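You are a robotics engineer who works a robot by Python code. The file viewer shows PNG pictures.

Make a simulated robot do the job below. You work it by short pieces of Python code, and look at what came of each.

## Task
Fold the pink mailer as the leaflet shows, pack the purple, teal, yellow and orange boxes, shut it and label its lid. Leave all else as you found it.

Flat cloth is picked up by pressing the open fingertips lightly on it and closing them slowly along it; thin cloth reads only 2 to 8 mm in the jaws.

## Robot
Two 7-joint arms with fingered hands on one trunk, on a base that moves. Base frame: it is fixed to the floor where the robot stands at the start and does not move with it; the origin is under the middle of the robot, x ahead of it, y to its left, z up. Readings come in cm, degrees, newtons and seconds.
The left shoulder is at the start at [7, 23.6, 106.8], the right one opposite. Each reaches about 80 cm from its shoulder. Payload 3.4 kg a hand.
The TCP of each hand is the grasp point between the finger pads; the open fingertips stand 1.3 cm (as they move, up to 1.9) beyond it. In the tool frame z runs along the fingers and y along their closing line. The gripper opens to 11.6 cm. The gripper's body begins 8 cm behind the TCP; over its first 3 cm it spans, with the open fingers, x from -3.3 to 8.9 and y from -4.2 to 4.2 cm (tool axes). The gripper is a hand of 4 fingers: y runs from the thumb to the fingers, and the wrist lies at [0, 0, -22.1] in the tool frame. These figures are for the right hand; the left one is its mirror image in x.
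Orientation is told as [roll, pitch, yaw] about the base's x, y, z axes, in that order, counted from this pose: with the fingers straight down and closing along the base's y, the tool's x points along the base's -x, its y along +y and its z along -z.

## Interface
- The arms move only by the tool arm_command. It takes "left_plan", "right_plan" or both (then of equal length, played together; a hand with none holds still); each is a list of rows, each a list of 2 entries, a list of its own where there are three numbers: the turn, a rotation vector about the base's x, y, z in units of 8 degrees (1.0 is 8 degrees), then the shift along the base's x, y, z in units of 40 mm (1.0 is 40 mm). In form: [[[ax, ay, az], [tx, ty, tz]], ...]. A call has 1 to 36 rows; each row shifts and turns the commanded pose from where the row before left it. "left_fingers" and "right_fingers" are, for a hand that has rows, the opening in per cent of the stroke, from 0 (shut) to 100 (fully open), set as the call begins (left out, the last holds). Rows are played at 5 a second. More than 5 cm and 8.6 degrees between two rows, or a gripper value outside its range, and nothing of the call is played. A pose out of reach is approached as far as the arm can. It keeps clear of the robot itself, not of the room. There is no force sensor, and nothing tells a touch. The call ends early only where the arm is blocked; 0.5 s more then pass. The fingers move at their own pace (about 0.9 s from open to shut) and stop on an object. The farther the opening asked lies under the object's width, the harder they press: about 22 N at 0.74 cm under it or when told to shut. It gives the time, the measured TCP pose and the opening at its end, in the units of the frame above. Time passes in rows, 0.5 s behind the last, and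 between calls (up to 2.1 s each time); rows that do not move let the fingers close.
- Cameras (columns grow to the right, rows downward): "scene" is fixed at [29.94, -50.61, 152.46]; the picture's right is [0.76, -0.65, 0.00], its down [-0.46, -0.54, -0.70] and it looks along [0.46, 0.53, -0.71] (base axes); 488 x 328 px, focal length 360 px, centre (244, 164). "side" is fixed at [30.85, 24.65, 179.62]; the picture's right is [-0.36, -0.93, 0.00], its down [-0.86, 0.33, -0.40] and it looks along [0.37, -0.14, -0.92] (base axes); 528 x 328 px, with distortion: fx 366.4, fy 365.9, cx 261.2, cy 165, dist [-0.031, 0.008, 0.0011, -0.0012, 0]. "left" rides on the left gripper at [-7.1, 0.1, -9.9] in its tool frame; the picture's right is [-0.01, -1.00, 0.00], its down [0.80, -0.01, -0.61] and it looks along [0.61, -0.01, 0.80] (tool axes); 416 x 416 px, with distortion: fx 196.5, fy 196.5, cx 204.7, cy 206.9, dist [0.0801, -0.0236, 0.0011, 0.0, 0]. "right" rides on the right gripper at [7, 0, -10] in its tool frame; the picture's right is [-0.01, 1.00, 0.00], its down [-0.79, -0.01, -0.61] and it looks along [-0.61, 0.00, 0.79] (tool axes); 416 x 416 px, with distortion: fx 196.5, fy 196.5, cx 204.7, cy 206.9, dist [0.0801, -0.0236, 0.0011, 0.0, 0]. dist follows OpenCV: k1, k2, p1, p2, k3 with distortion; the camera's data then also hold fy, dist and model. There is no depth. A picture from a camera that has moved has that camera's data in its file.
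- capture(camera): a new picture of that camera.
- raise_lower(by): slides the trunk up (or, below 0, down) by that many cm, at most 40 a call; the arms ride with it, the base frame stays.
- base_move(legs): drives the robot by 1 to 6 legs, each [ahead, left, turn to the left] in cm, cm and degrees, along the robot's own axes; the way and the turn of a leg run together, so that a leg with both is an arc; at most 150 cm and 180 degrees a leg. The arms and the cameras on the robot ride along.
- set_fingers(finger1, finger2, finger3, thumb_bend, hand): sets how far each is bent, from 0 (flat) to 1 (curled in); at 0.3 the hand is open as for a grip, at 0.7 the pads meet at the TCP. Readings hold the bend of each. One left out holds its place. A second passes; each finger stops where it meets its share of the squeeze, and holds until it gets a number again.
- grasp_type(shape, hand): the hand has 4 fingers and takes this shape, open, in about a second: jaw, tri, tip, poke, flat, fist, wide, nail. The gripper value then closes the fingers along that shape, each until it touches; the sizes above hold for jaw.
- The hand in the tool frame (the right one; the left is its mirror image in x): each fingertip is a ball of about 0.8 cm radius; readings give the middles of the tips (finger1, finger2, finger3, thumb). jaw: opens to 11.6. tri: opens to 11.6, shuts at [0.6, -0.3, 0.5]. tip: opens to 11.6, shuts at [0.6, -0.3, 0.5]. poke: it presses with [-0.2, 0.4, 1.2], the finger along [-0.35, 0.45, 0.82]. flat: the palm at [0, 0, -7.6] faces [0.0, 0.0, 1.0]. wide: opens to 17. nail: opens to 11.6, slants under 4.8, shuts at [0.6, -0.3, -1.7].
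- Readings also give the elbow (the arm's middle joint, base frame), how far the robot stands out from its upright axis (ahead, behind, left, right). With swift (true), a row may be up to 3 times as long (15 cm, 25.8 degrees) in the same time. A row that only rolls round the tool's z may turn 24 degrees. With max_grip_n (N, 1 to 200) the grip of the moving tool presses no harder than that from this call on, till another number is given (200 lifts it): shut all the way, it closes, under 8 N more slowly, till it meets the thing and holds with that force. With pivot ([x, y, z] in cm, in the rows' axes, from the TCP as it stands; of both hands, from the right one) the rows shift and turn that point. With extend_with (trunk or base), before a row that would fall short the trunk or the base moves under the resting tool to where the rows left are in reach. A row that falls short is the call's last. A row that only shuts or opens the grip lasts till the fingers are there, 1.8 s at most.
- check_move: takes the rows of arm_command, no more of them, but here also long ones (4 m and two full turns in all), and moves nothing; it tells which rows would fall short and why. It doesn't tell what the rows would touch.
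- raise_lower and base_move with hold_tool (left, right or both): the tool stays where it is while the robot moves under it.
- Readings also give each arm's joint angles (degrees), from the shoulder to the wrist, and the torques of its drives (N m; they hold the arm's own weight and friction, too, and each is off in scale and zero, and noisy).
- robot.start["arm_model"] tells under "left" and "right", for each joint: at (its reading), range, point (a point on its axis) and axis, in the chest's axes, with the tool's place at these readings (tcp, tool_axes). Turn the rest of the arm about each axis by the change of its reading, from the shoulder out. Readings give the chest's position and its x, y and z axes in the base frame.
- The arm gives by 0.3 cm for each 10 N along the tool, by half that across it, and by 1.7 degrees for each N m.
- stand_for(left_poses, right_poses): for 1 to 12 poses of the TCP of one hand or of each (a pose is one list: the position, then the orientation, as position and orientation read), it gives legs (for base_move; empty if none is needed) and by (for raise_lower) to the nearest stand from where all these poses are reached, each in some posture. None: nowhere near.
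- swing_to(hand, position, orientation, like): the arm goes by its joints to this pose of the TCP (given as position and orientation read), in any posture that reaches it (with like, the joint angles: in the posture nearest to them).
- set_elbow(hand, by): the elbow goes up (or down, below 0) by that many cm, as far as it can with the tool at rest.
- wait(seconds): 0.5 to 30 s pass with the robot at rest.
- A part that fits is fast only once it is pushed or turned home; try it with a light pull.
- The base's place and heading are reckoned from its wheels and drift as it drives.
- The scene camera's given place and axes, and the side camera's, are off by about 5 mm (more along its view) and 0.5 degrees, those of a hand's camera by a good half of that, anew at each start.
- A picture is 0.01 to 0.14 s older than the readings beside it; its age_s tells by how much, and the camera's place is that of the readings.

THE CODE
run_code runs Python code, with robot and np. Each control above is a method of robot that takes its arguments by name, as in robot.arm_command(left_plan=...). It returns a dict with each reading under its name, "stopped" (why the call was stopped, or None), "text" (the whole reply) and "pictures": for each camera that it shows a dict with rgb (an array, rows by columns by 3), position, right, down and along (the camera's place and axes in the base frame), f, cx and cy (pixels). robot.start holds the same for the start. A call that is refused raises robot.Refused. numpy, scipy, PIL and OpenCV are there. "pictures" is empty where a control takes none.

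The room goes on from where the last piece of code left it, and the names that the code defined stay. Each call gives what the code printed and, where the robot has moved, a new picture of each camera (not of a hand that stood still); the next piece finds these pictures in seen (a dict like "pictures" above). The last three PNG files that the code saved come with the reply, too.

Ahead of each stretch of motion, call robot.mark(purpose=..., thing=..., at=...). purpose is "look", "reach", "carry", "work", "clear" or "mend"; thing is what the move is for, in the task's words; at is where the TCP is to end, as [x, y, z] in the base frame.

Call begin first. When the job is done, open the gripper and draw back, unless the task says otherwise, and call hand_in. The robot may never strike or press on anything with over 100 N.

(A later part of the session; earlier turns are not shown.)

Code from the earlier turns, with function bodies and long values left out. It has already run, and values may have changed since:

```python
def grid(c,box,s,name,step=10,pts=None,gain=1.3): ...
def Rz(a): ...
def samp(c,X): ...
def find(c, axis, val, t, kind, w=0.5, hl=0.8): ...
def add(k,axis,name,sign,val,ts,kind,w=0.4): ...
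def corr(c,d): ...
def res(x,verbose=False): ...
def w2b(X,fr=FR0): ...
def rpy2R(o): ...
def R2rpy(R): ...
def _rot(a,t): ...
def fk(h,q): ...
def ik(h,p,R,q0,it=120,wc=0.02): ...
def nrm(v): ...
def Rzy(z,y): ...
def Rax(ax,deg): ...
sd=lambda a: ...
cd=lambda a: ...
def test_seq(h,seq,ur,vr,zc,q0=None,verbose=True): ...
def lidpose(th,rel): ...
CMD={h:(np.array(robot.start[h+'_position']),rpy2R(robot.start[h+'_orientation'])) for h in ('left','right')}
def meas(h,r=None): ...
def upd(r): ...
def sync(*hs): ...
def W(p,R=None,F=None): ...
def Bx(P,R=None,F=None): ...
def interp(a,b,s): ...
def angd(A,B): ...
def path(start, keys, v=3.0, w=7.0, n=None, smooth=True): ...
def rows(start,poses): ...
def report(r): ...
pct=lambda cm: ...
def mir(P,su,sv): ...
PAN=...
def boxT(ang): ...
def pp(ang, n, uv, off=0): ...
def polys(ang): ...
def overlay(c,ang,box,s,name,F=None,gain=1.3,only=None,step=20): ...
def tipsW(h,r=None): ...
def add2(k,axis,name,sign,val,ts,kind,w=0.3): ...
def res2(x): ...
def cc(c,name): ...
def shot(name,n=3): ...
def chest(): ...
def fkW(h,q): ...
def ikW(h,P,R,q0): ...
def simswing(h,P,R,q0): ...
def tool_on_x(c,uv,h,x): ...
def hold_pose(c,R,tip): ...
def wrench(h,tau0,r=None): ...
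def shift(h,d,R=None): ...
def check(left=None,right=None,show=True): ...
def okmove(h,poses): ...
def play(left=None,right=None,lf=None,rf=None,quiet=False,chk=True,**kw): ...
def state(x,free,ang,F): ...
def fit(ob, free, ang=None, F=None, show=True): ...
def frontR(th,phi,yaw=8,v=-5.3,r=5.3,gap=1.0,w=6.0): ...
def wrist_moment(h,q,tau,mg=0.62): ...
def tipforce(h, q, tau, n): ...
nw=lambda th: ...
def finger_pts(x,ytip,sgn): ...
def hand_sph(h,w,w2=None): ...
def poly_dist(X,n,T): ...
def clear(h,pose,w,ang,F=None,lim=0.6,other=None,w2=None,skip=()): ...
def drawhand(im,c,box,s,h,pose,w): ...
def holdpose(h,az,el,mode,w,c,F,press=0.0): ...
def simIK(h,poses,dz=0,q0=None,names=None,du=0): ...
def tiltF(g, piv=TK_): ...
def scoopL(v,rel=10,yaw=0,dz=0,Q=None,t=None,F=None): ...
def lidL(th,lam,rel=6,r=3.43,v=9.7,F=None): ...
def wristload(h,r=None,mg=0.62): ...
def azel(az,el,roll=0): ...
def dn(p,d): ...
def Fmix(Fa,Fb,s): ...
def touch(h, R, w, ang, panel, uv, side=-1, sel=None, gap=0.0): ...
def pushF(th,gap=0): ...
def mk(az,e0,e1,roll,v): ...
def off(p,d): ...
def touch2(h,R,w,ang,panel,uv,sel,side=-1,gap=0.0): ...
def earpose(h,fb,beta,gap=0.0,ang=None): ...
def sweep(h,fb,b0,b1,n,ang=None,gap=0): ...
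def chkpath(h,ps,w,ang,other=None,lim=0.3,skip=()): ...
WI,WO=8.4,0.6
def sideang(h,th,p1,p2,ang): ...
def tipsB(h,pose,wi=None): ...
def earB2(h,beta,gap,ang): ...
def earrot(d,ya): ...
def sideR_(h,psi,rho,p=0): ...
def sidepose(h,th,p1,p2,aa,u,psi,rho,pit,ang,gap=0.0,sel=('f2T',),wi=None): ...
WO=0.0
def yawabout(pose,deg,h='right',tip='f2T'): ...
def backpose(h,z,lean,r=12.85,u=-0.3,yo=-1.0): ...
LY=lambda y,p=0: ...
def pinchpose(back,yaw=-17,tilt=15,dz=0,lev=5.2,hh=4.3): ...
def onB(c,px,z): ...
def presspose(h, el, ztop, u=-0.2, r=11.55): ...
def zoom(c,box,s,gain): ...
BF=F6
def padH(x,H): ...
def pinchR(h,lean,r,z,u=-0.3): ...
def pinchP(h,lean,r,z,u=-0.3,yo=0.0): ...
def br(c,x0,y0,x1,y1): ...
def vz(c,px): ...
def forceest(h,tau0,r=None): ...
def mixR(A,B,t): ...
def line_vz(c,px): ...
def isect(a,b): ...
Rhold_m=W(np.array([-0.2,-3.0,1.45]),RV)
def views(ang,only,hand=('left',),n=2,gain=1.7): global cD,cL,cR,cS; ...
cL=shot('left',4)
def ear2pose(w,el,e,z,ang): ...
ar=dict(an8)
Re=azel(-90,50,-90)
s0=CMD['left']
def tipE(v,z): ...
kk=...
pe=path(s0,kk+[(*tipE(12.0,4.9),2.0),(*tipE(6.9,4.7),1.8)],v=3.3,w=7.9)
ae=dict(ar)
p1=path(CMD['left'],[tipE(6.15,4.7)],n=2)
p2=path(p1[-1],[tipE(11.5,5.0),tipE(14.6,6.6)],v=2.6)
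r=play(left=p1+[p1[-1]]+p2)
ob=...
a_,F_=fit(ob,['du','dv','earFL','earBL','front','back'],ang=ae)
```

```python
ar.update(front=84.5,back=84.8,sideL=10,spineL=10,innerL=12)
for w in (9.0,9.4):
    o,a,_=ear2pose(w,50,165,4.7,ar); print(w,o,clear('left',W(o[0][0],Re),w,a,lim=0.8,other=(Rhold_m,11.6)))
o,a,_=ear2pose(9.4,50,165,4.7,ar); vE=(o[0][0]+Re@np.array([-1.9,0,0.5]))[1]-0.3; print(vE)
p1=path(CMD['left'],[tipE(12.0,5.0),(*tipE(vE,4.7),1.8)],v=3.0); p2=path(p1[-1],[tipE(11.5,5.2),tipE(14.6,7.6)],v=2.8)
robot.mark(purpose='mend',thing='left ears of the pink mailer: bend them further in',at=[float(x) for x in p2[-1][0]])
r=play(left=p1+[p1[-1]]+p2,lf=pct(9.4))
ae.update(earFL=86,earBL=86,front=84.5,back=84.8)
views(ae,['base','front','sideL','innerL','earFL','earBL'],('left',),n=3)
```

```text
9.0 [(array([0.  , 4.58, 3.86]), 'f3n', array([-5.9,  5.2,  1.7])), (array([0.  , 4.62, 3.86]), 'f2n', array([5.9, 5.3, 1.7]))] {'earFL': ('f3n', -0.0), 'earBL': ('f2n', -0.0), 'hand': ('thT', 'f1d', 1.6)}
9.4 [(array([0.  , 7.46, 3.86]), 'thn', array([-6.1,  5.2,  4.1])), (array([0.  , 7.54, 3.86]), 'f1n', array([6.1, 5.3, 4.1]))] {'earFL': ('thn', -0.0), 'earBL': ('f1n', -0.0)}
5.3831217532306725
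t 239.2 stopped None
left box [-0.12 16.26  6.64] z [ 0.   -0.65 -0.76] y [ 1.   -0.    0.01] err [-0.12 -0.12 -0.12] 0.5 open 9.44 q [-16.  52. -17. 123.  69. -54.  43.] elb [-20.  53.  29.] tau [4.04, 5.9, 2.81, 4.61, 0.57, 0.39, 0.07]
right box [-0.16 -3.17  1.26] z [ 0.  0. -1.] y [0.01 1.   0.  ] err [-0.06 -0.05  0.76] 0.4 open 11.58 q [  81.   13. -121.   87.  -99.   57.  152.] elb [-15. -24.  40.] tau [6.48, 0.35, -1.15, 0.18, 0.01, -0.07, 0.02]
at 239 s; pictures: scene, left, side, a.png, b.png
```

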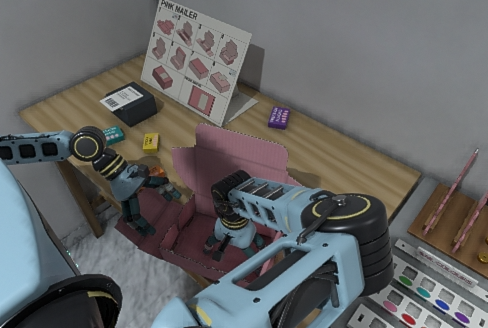

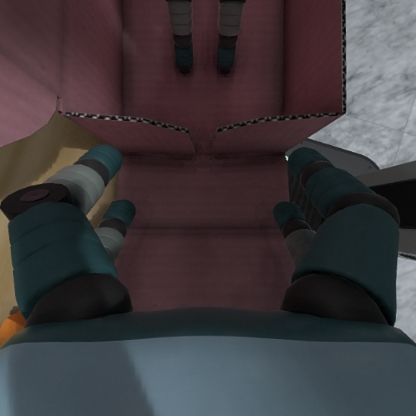

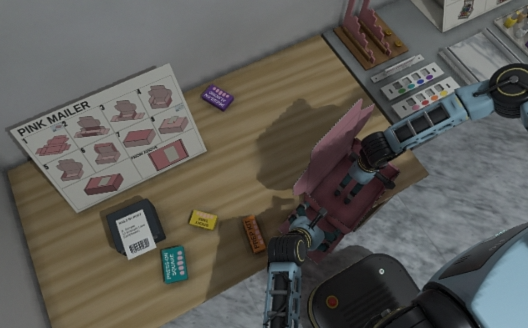

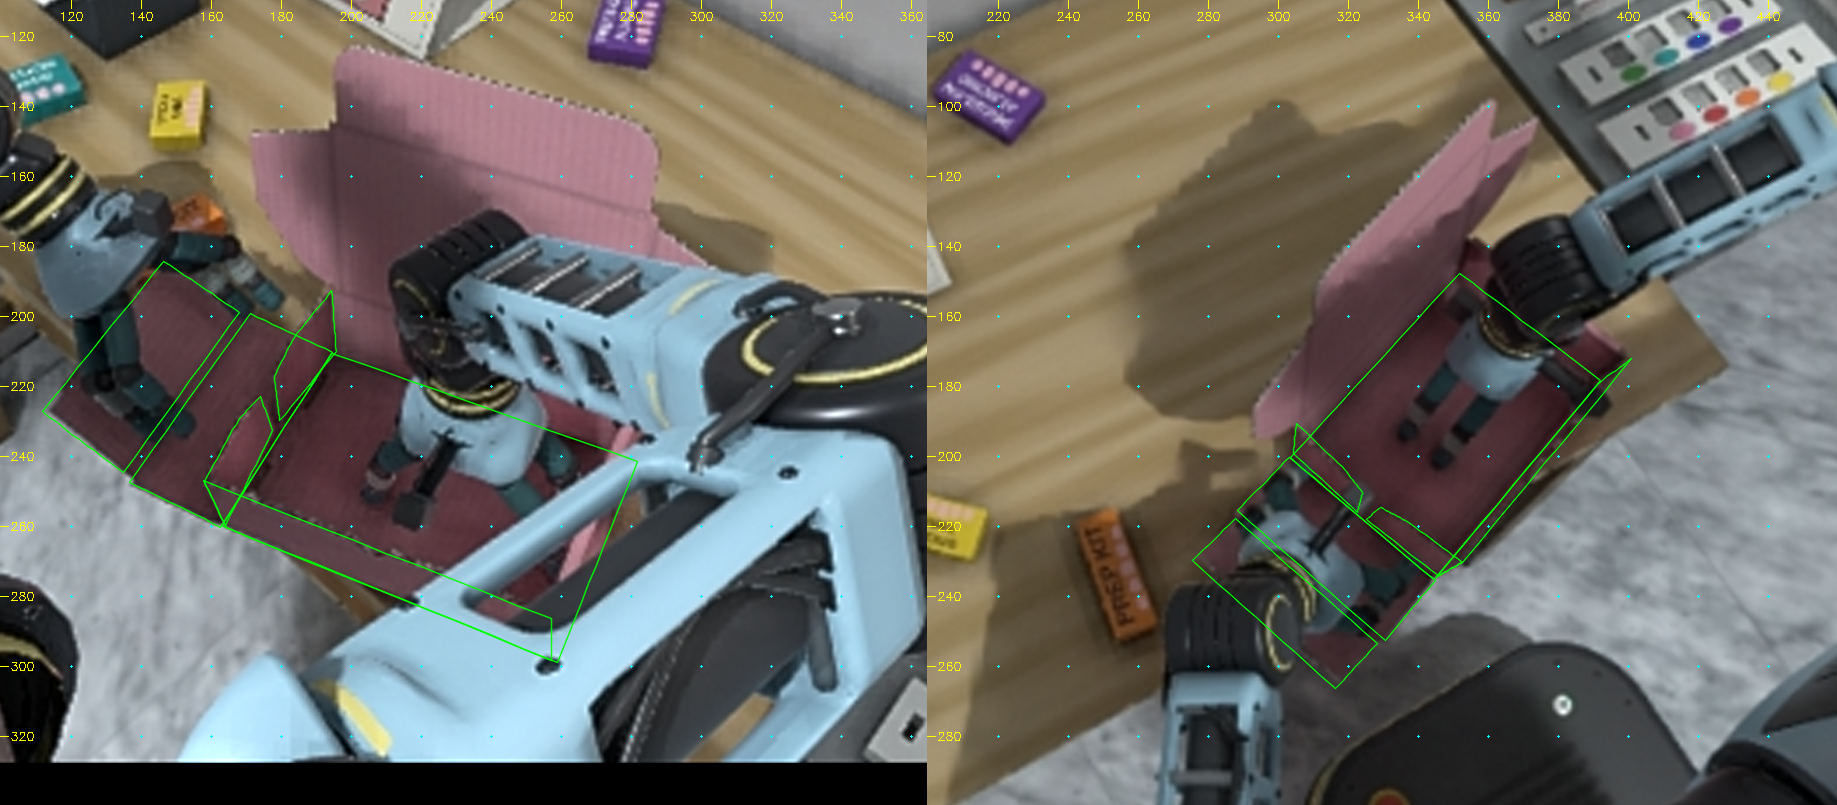

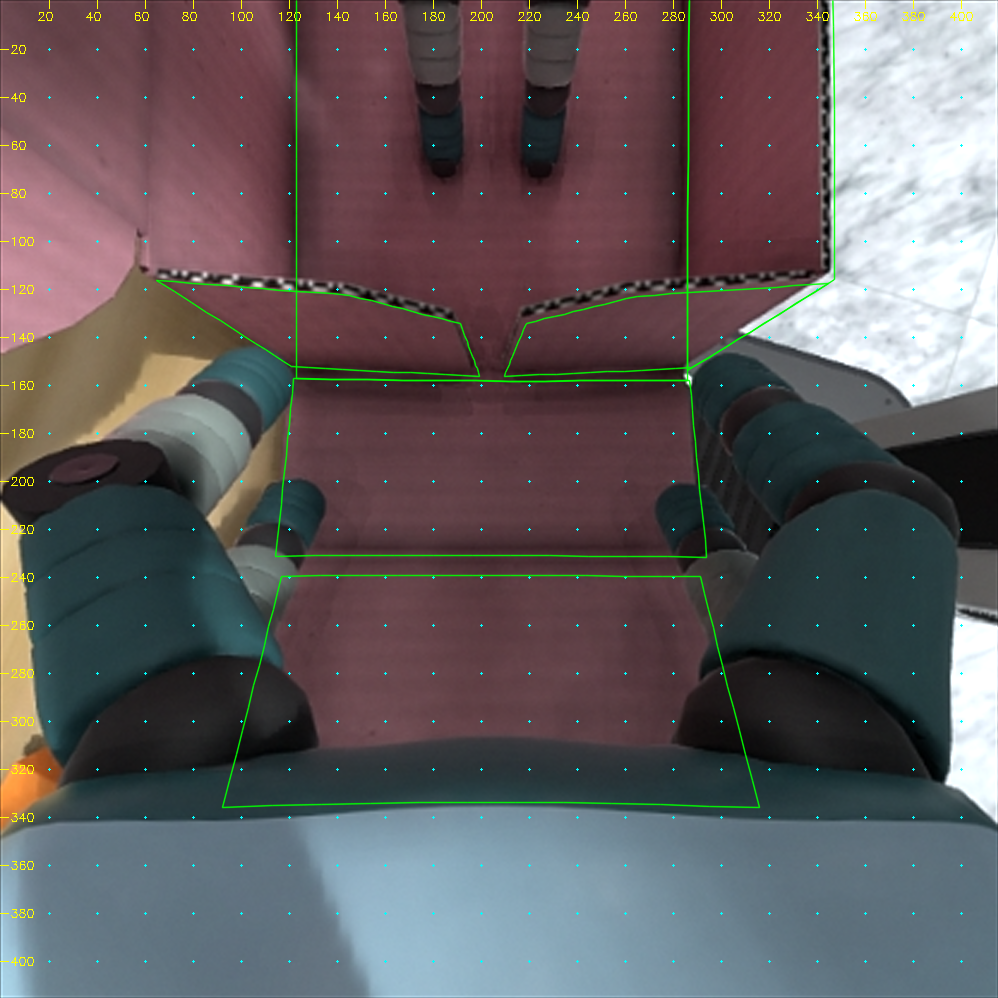

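```python
an9=dict(ae); an9.update(earFL=86.5,earBL=86.5)
KS3=[(10,10,12,6.4,-3.3,78,14,0),(27,10,12,6.4,-3.2,79,18,0),(44,10,12,6.4,-3.0,81,26,0),(60,10,12,6.4,-1.9,85,37,0),(76,10,12,6.4,0.2,89,49,0),(90,10,12,6.6,1.5,90,58,0),(91,16,17,8.6,1.6,90,60,0),(92,23,23,10.4,1.6,90,60,0),(92,30,30,11.3,1.6,90,60,0)]
LK3=[]
for k in KS3:
    ps,nm,a=sidepose('left',*k,an9); LK3.append(ps)
    print(k,Bx(ps[0]).round(1),nm,clear('left',ps,WI,a,w2=WO,lim=0.7,other=(Rhold_m,11.6)),tipsB('left',ps)['f2'])
s0=CMD['left']; R3=sideR_('left',80,24,0); R3w=W(np.zeros(3),R3)[1]
kk=[(W(np.array([-1.0,21.5,11.0])),mixR(s0[1],R3w,0.28)),(W(np.array([-3.6,28.5,8.5])),mixR(s0[1],R3w,0.68)),(W(np.array([-5.0,30.0,1.0])),R3w),(W(np.array([-5.3,26.5,-3.6])),sideR_('left',78,16,0),2.9),(LK3[0][0]+Rz(BF['a'])@np.array([0,0.3,-0.5]),LK3[0][1],2.4)]
pm=path(s0,kk+[(k[0],k[1],1.8) for k in LK3[1:5]],v=3.4,w=7.9); print(len(pm),okmove('left',pm))
for i,p in enumerate(pm):
    c=clear('left',p,WI,an9,w2=WO,lim=0.8,skip=() if i<18 else list(PAN))
    if c: print(i,Bx(p[0]).round(1),c)
```

```text
(10, 10, 12, 6.4, -3.3, 78, 14, 0) [-5.3 19.7 -4.9] f1d {'sideL': ('f1d', 0.1), 'spineL': ('f1d', 0.0), 'innerL': ('f1d', 0.0), 'table': ('f2T', 0.5)} [-3.3, 18.4, -0.1]
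(27, 10, 12, 6.4, -3.2, 79, 18, 0) [-5.2 19.8 -2.8] f1n {'sideL': ('f1n', 0.0), 'spineL': ('f1d', 0.1), 'innerL': ('f1d', 0.2)} [-3.2, 18.1, 2.0]
(44, 10, 12, 6.4, -3.0, 81, 26, 0) [-5.  19.7 -0.8] f1n {'sideL': ('f1n', 0.0), 'spineL': ('f1d', 0.3), 'innerL': ('f1d', 0.6), 'table': ('f3T', 0.7)} [-3.0, 17.4, 3.6]
(60, 10, 12, 6.4, -1.9, 85, 37, 0) [-3.8 19.5  1.1] f1n {'sideL': ('f1n', 0.0), 'spineL': ('f2T', 0.4), 'innerL': ('f1d', 0.7), 'table': ('f3T', -0.3)} [-1.9, 16.2, 4.9]
(76, 10, 12, 6.4, 0.2, 89, 49, 0) [-1.7 18.7  3. ] f1n {'sideL': ('f1n', -0.0), 'spineL': ('f2T', 0.4)} [0.2, 14.6, 5.9]
(90, 10, 12, 6.6, 1.5, 90, 58, 0) [-0.4 17.6  4.4] f1n {'earFL': ('f1n', 0.3), 'earBL': ('f2n', 0.3), 'sideL': ('f1n', -0.0), 'spineL': ('f1T', 0.3)} [1.5, 13.1, 6.6]
(91, 16, 17, 8.6, 1.6, 90, 60, 0) [-0.3 16.7  7. ] f1n {'spineL': ('f1T', 0.6), 'innerL': ('f1n', 0.0)} [1.6, 12.1, 9.1]
(92, 23, 23, 10.4, 1.6, 90, 60, 0) [-0.3 14.7  8.2] f1n {'innerL': ('f1n', 0.0)} [1.6, 10.1, 10.3]
(92, 30, 30, 11.3, 1.6, 90, 60, 0) [-0.3 13.2  8.1] f1n {'innerL': ('f1n', 0.0)} [1.6, 8.6, 10.2]
24 ok
17 [-5.3 20.2 -5.4] {'sideL': ('f1d', 0.7), 'spineL': ('f1d', 0.6), 'innerL': ('f1d', 0.6), 'table': ('f2T', 0.7)}
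18 [-5.2 19.9 -4.5] {'table': ('f2T', 0.5)}
20 [-4.9 19.7 -0.6] {'table': ('f3T', 0.6)}
21 [-4.2 19.5  0.7] {'table': ('f3T', -0.1)}
22 [-3.1 19.2  1.9] {'table': ('f3n', 0.3)}
at 239 s; pictures: scene, side
```

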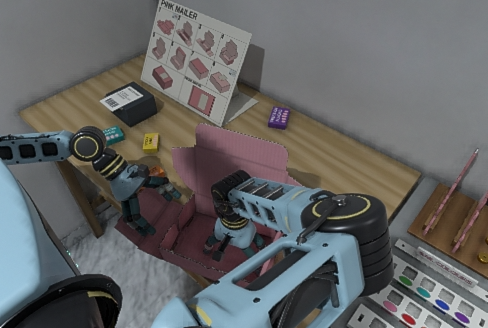

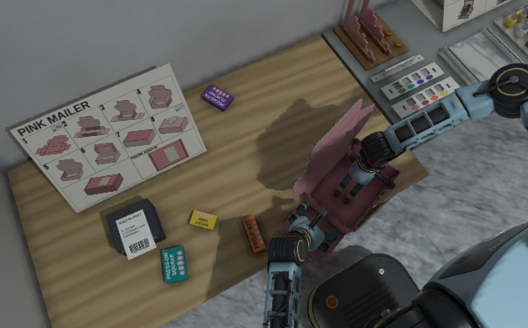

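```python
KS3[2]=(44,10,12,6.4,-3.2,81,28,0); KS3[3]=(60,10,12,6.4,-3.0,84,41,0); KS3[4]=(76,10,12,6.4,-1.3,88,52,0); KS3[5]=(90,10,12,6.6,0.8,90,60,0)
LK3=[sidepose('left',*k,an9)[0] for k in KS3]
pm=path(s0,kk+[(k[0],k[1],1.8) for k in LK3[1:5]],v=3.4,w=7.9)
print([(i,c) for i,c in enumerate([clear('left',p,WI,an9,w2=WO,lim=0.6,skip=list(PAN)) for p in pm]) if c])
robot.mark(purpose='work',thing='left side wall of the pink mailer: fold it up',at=[float(x) for x in pm[-1][0]])
r=robot.set_fingers(finger1=0.41,finger2=0.41,finger3=0.69,thumb_bend=0.69,hand='left'); upd(r)
r=play(left=pm); print(r['left_fingertips'])
views(sideang('left',76,10,12,an9),['base','front','sideL','innerL'],('left',),n=2)
```

```text
[(18, {'table': ('f2T', 0.5)})]
t 246.4 stopped None
left box [-3.11 18.91  3.38] z [ 0.03 -0.62 -0.79] y [-0.   -0.79  0.62] err [0.11 0.13 0.18] 0.3 open 4.2 q [-32.  36.  -4. 124.  59. -61. -59.] elb [-28.  51.  26.] tau [2.24, 3.69, 0.51, 5.54, 0.69, 0.32, 0.1]
right box [-0.16 -3.16  1.26] z [ 0.  0. -1.] y [0.01 1.   0.  ] err [-0.06 -0.04  0.76] 0.5 open 11.56 q [  81.   13. -121.   88.  -99.   57.  152.] elb [-15. -24.  40.] tau [5.68, 0.08, -0.83, 0.38, 0.08, -0.13, 0.01]
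[[-1.87, 4.83, 0.47], [1.85, 4.89, 0.54], [1.92, -1.05, 0.53], [-1.78, -0.9, 0.4]]
at 246 s; pictures: scene, left, side, a.png, b.png
```

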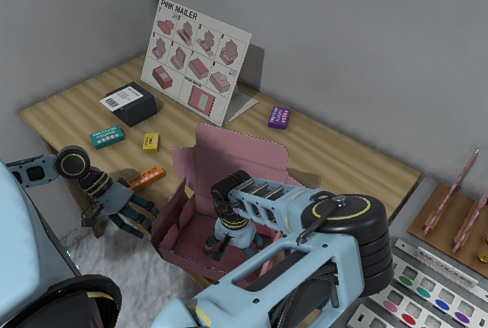

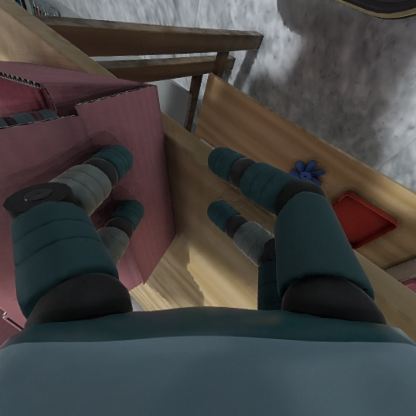

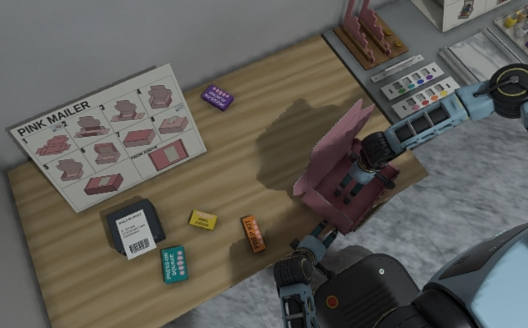

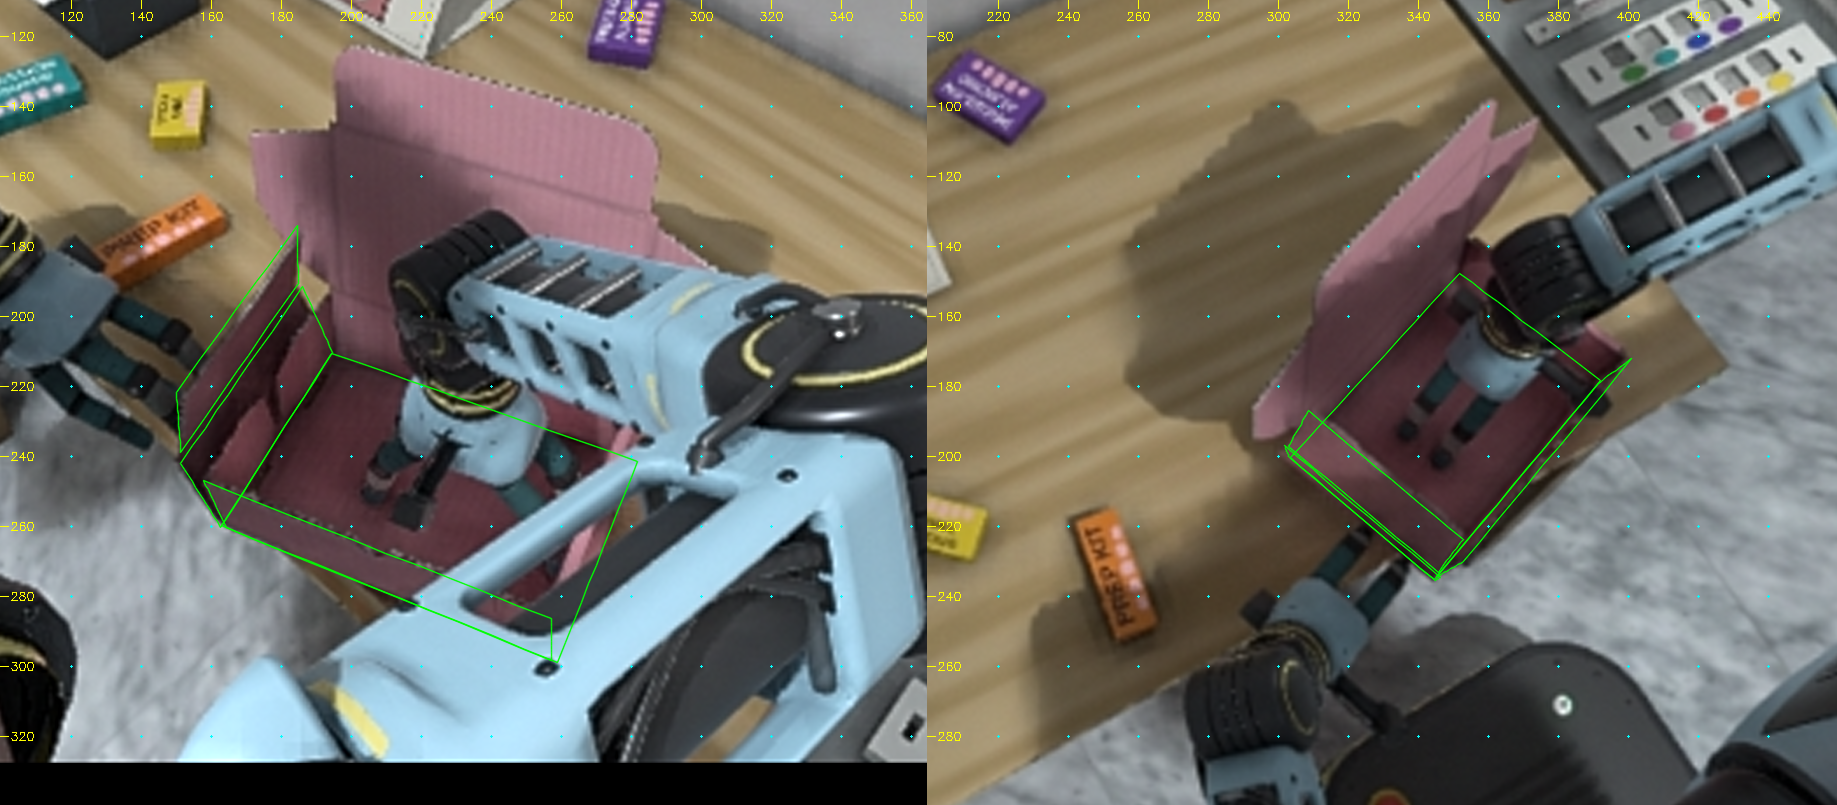

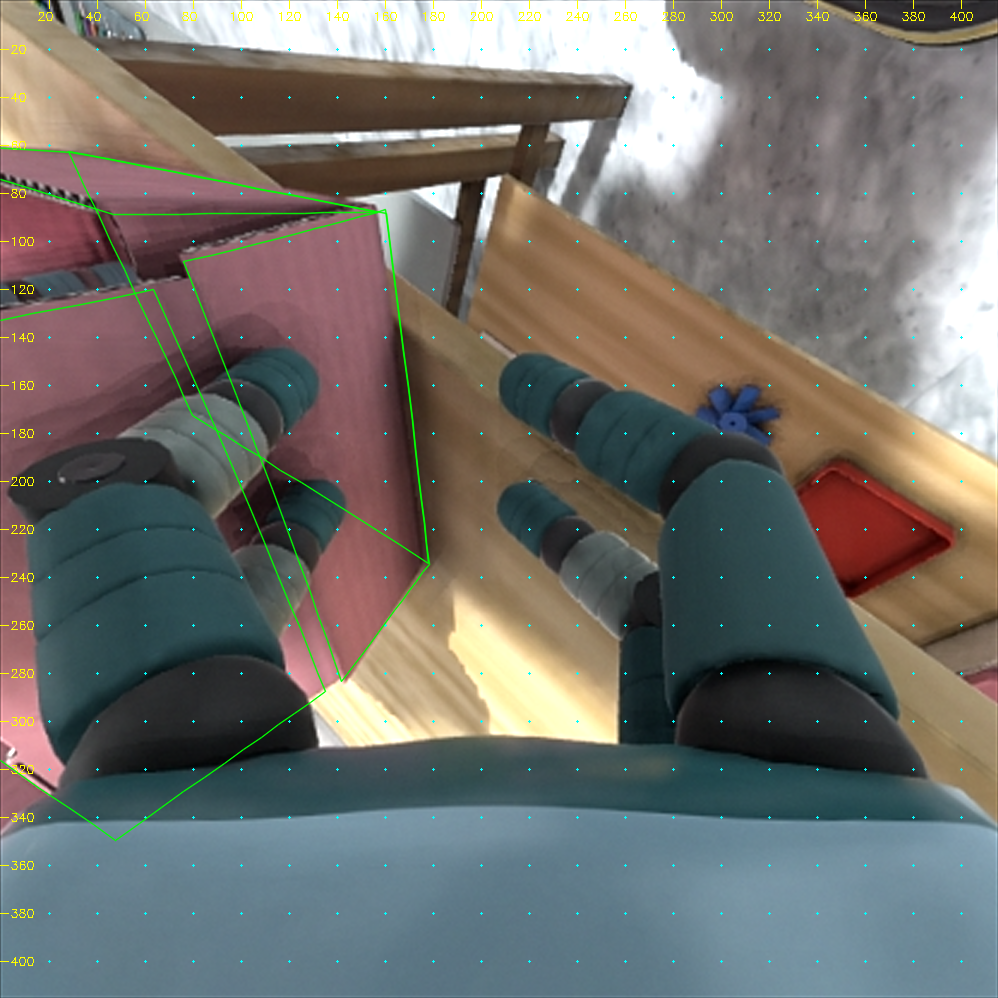

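```python
bp1=backpose('left',6.2,30,r=12.8,u=-0.3)
pf=path(CMD['left'],[(k[0],k[1],1.5) for k in LK3[5:]]+[(*bp1,1.3)],w=5); print(len(pf))
robot.mark(purpose='work',thing='left inner wall of the pink mailer: fold it over the ears',at=[float(x) for x in pf[-1][0]])
r=play(left=pf); print(r['left_fingertips'])
views(sideang('left',90,35,38,an9),['base','front','sideL','innerL'],('left',),n=2)
```

```text
8
t 248.6 stopped None
left box [-0.06 12.38  7.09] z [-0.   -0.5  -0.86] y [-0.01 -0.86  0.5 ] err [ 0.24  0.19 -0.04] 0.4 open 4.39 q [ -8.  32. -19. 124.  47. -79. -39.] elb [-20.  46.  22.] tau [3.7, 2.13, 1.43, 4.89, 0.44, 0.59, 0.12]
right box [-0.16 -3.16  1.24] z [ 0.01  0.   -1.  ] y [0.01 1.   0.  ] err [-0.06 -0.04  0.74] 0.4 open 11.49 q [  81.   13. -121.   88.  -99.   57.  152.] elb [-15. -24.  40.] tau [5.92, -0.26, -1.01, -0.03, 0.1, -0.01, 0.0]
[[-1.93, 5.04, 0.55], [2.03, 5.61, 0.42], [1.92, -1.05, 0.53], [-1.78, -0.9, 0.4]]
at 249 s; pictures: scene, left, side, a.png, b.png
```

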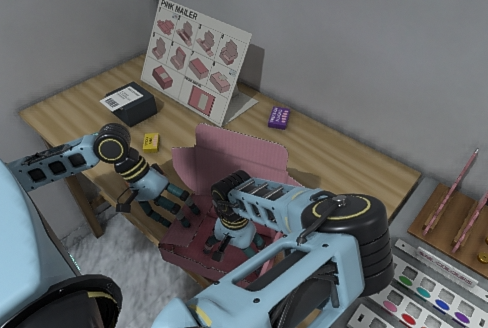

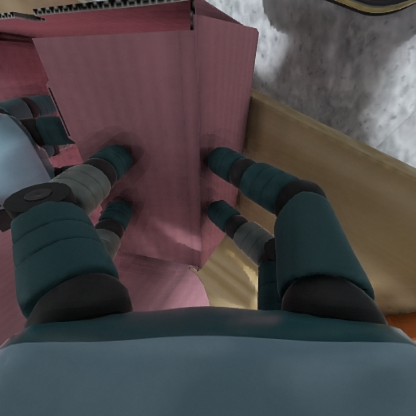

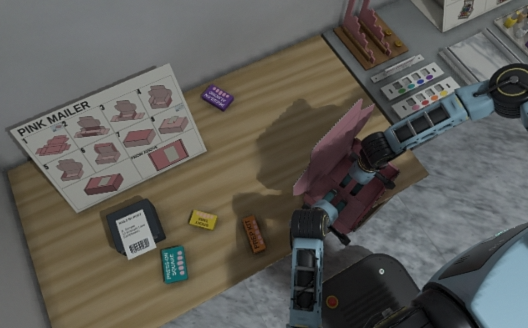

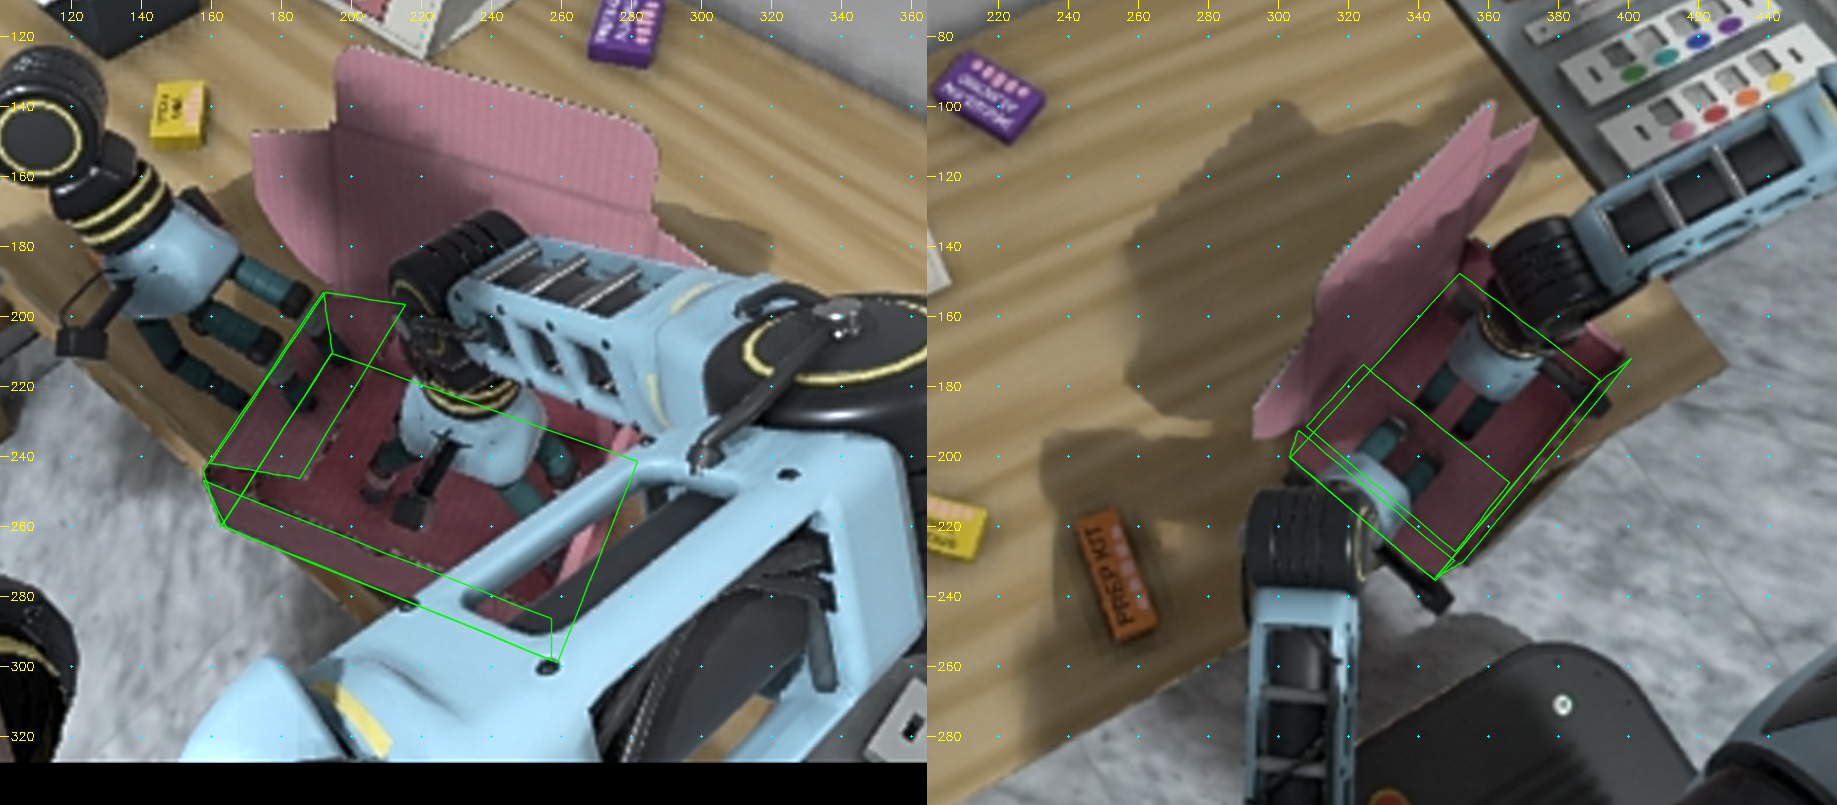

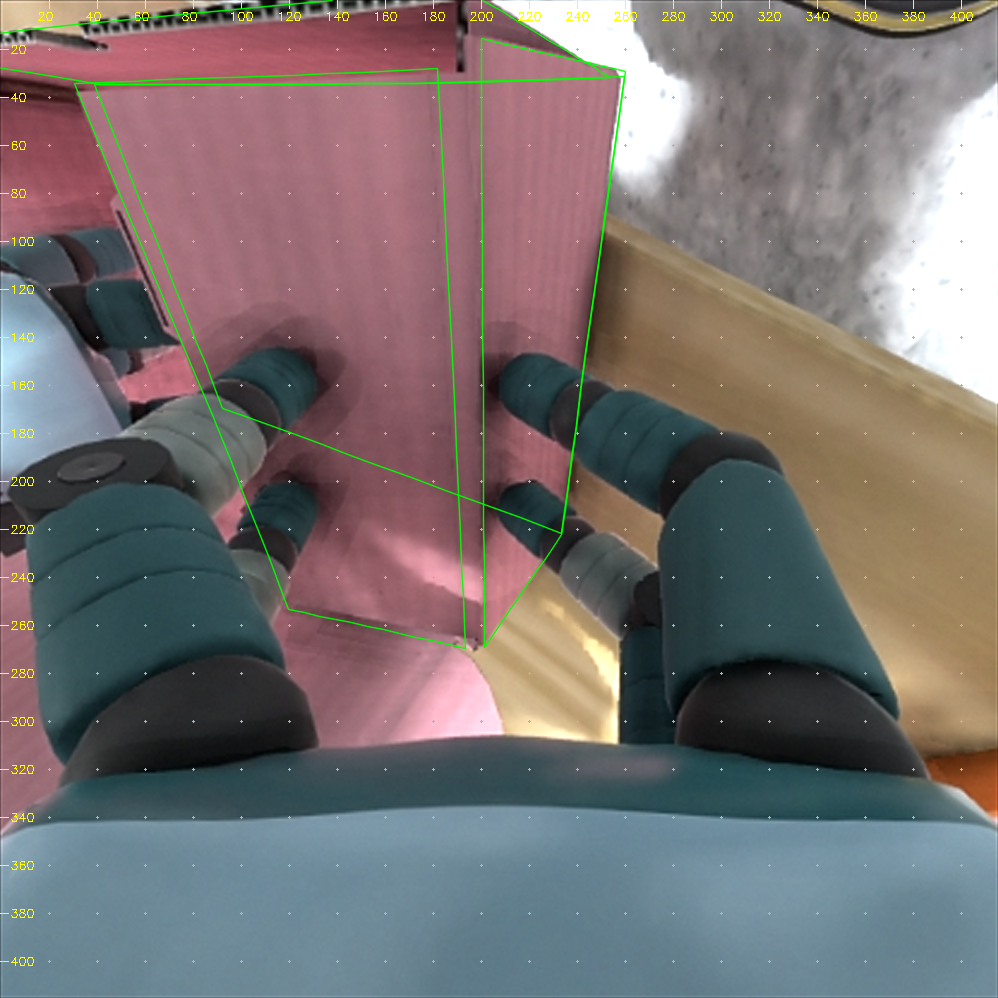

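```python
ks=[backpose('left',4.8,20,r=12.8),backpose('left',3.9,11,r=12.8),backpose('left',3.0,8,r=12.8)]
pf=path(CMD['left'],ks,v=1.0,w=5); print(len(pf))
robot.mark(purpose='work',thing='left inner wall of the pink mailer: fold it down and press it against the ears',at=[float(x) for x in pf[-1][0]])
r=play(left=pf); print(r['left_fingertips'])
views(sideang('left',90,60,78,an9),['base','front','sideL','innerL'],('left',),n=2)
```

```text
5
t 250.3 stopped None
left box [-0.31 11.88  3.74] z [-0.   -0.15 -0.99] y [-0.   -0.99  0.15] err [-0.01  0.    0.1 ] 0.8 open 4.63 q [  6.  26. -36. 115.  30. -96. -29.] elb [-16.  41.  21.] tau [4.96, 0.1, 0.8, 4.67, 0.09, -0.3, 0.14]
right box [-0.15 -3.16  1.26] z [ 0.  0. -1.] y [0.01 1.   0.  ] err [-0.05 -0.04  0.76] 0.4 open 11.58 q [  81.   13. -121.   88.  -99.   57.  152.] elb [-15. -24.  40.] tau [5.94, 1.3, -1.55, -0.03, -0.03, 0.0, 0.0]
[[-1.82, 5.16, 0.5], [1.94, 5.53, 0.38], [1.92, -1.05, 0.53], [-1.78, -0.9, 0.4]]
at 250 s; pictures: scene, left, side, a.png, b.png
```

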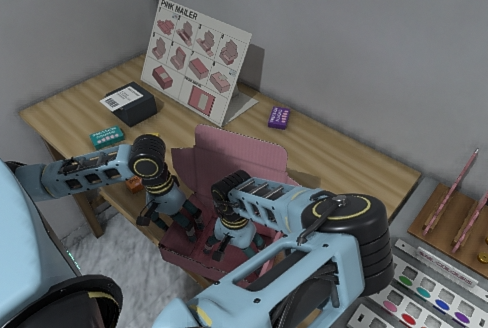

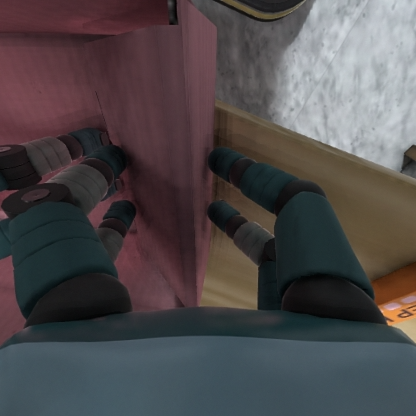

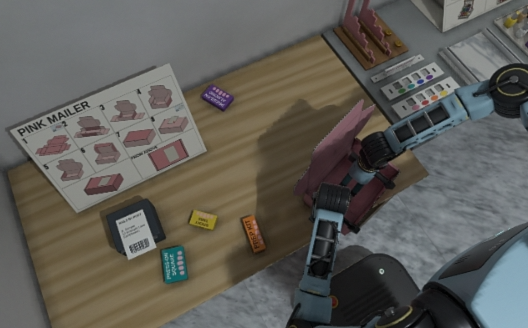

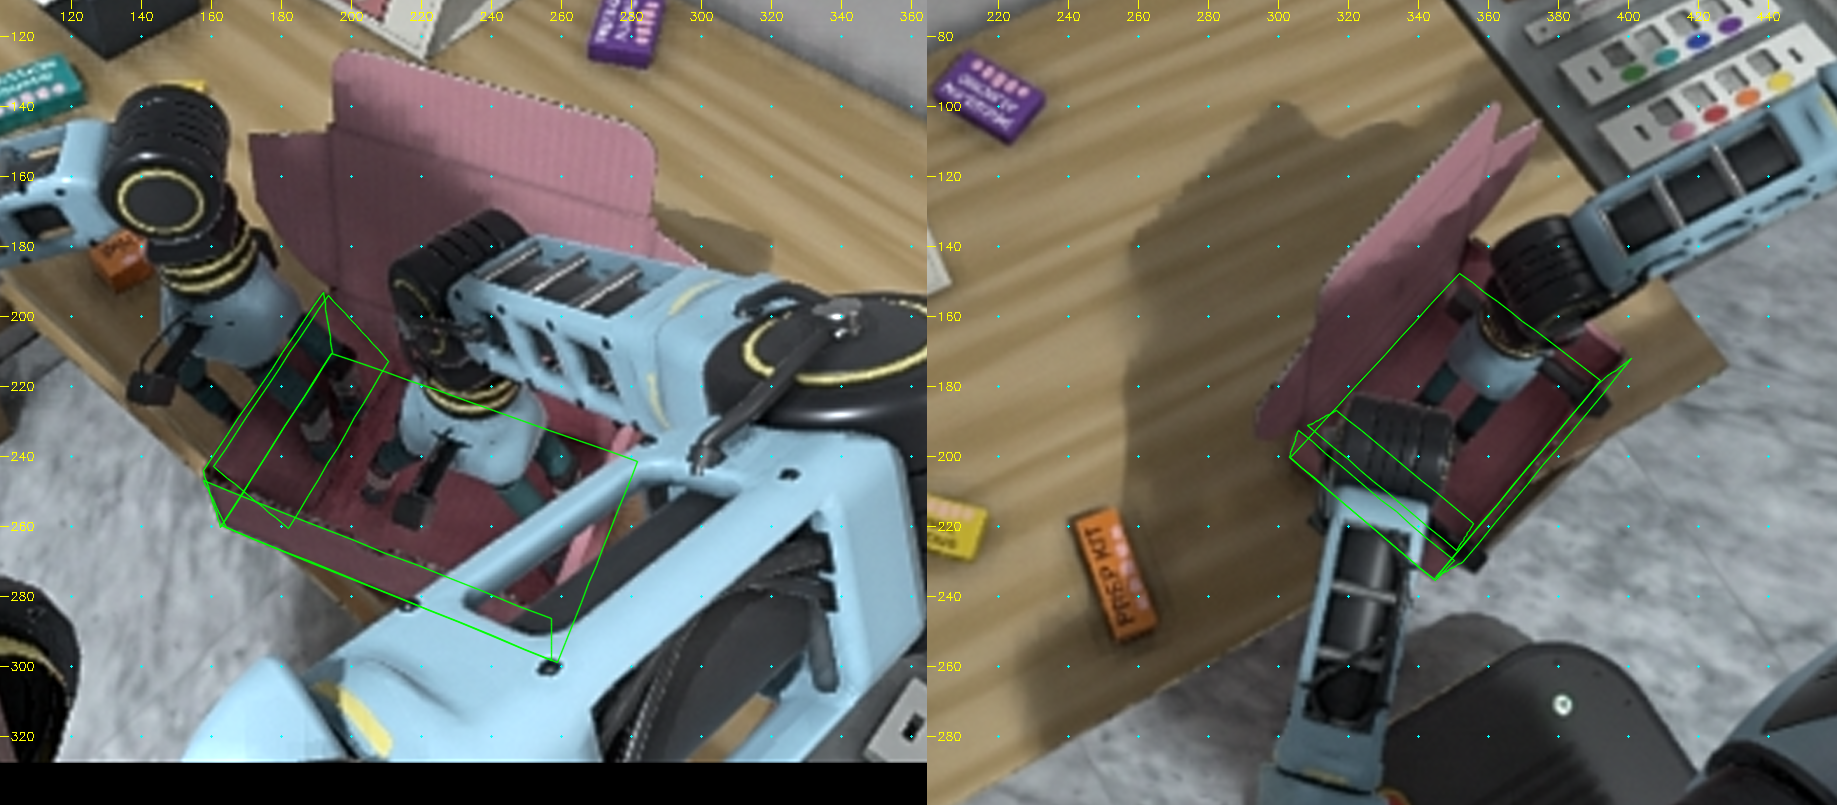

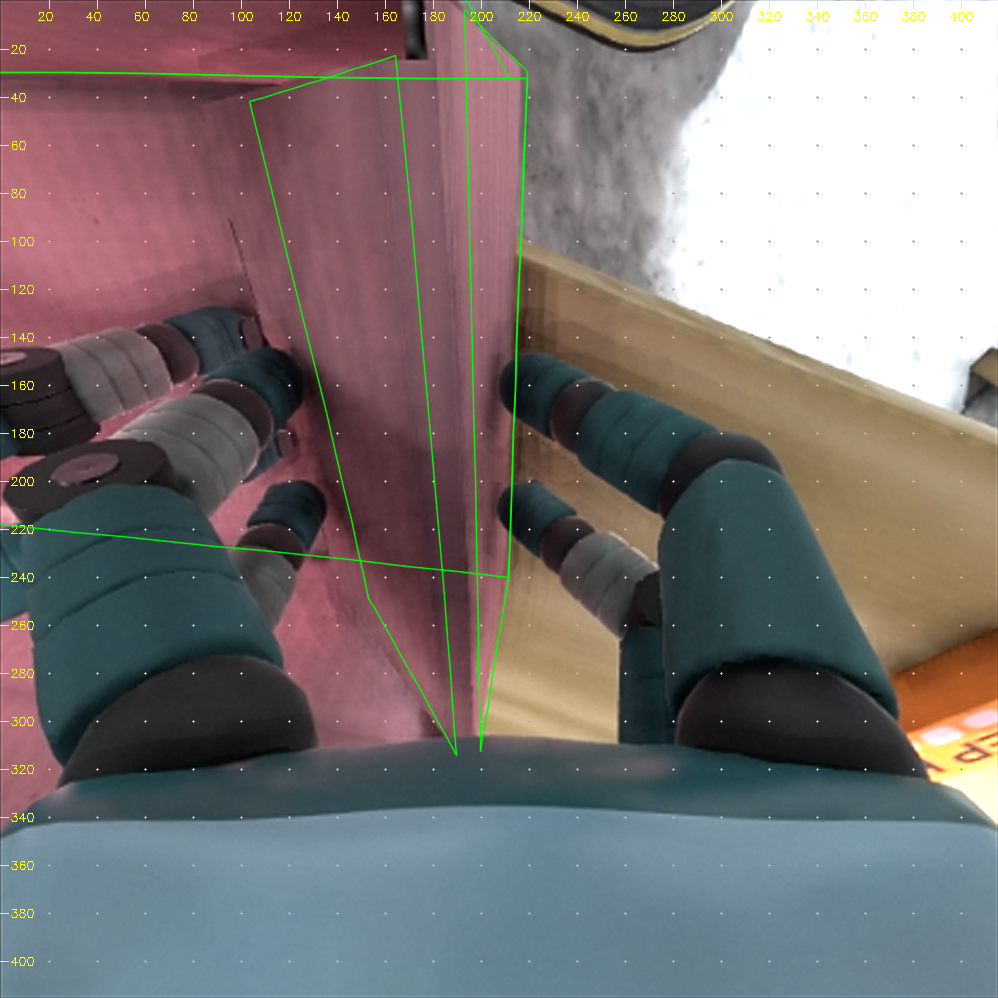

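```python
k=(CMD['left'][0]+Rz(BF['a'])@np.array([0,0.35,-0.7]),CMD['left'][1])
pf=[CMD['left']]+path(CMD['left'],[k],n=4)+[k]
r=play(left=pf,lf=0,max_grip_n=200); print(r['left_fingertips'],r['left_bend'],wristload('left',mg=0.85))
views(sideang('left',90,66,114,an9),['base','front','sideL','innerL'],('left','right'),n=3)
```

```text
t 252.1 stopped None
left box [-0.23 12.72  2.99] z [-0.   -0.14 -0.99] y [-0.   -0.99  0.14] err [0.07 0.49 0.05] 0.2 open 1.46 q [  6.  26. -36. 114.  29. -95. -29.] elb [-16.  41.  21.] tau [6.34, -4.49, 0.39, 5.6, 0.88, 3.12, 0.1]
right box [-0.02 -3.14  1.2 ] z [ 0.01  0.   -1.  ] y [0.01 1.   0.  ] err [ 0.08 -0.02  0.7 ] 0.5 open 11.5 q [  81.   13. -121.   88.  -99.   56.  152.] elb [-15. -24.  40.] tau [5.44, -0.59, -0.28, 0.36, 0.2, -0.12, -0.03]
[[-1.89, 3.44, 0.52], [1.92, 3.41, 0.53], [1.88, 0.13, 0.16], [-1.76, 0.14, 0.12]] [0.51, 0.52, 0.75, 0.73] ('lateral force on hand', array([-3.2, 13.3, -1.9]), 'roll moment', array([-0.  , -0.01, -0.1 ]))
at 252 s; pictures: scene, left, side, a.png, b.png, c.png
```

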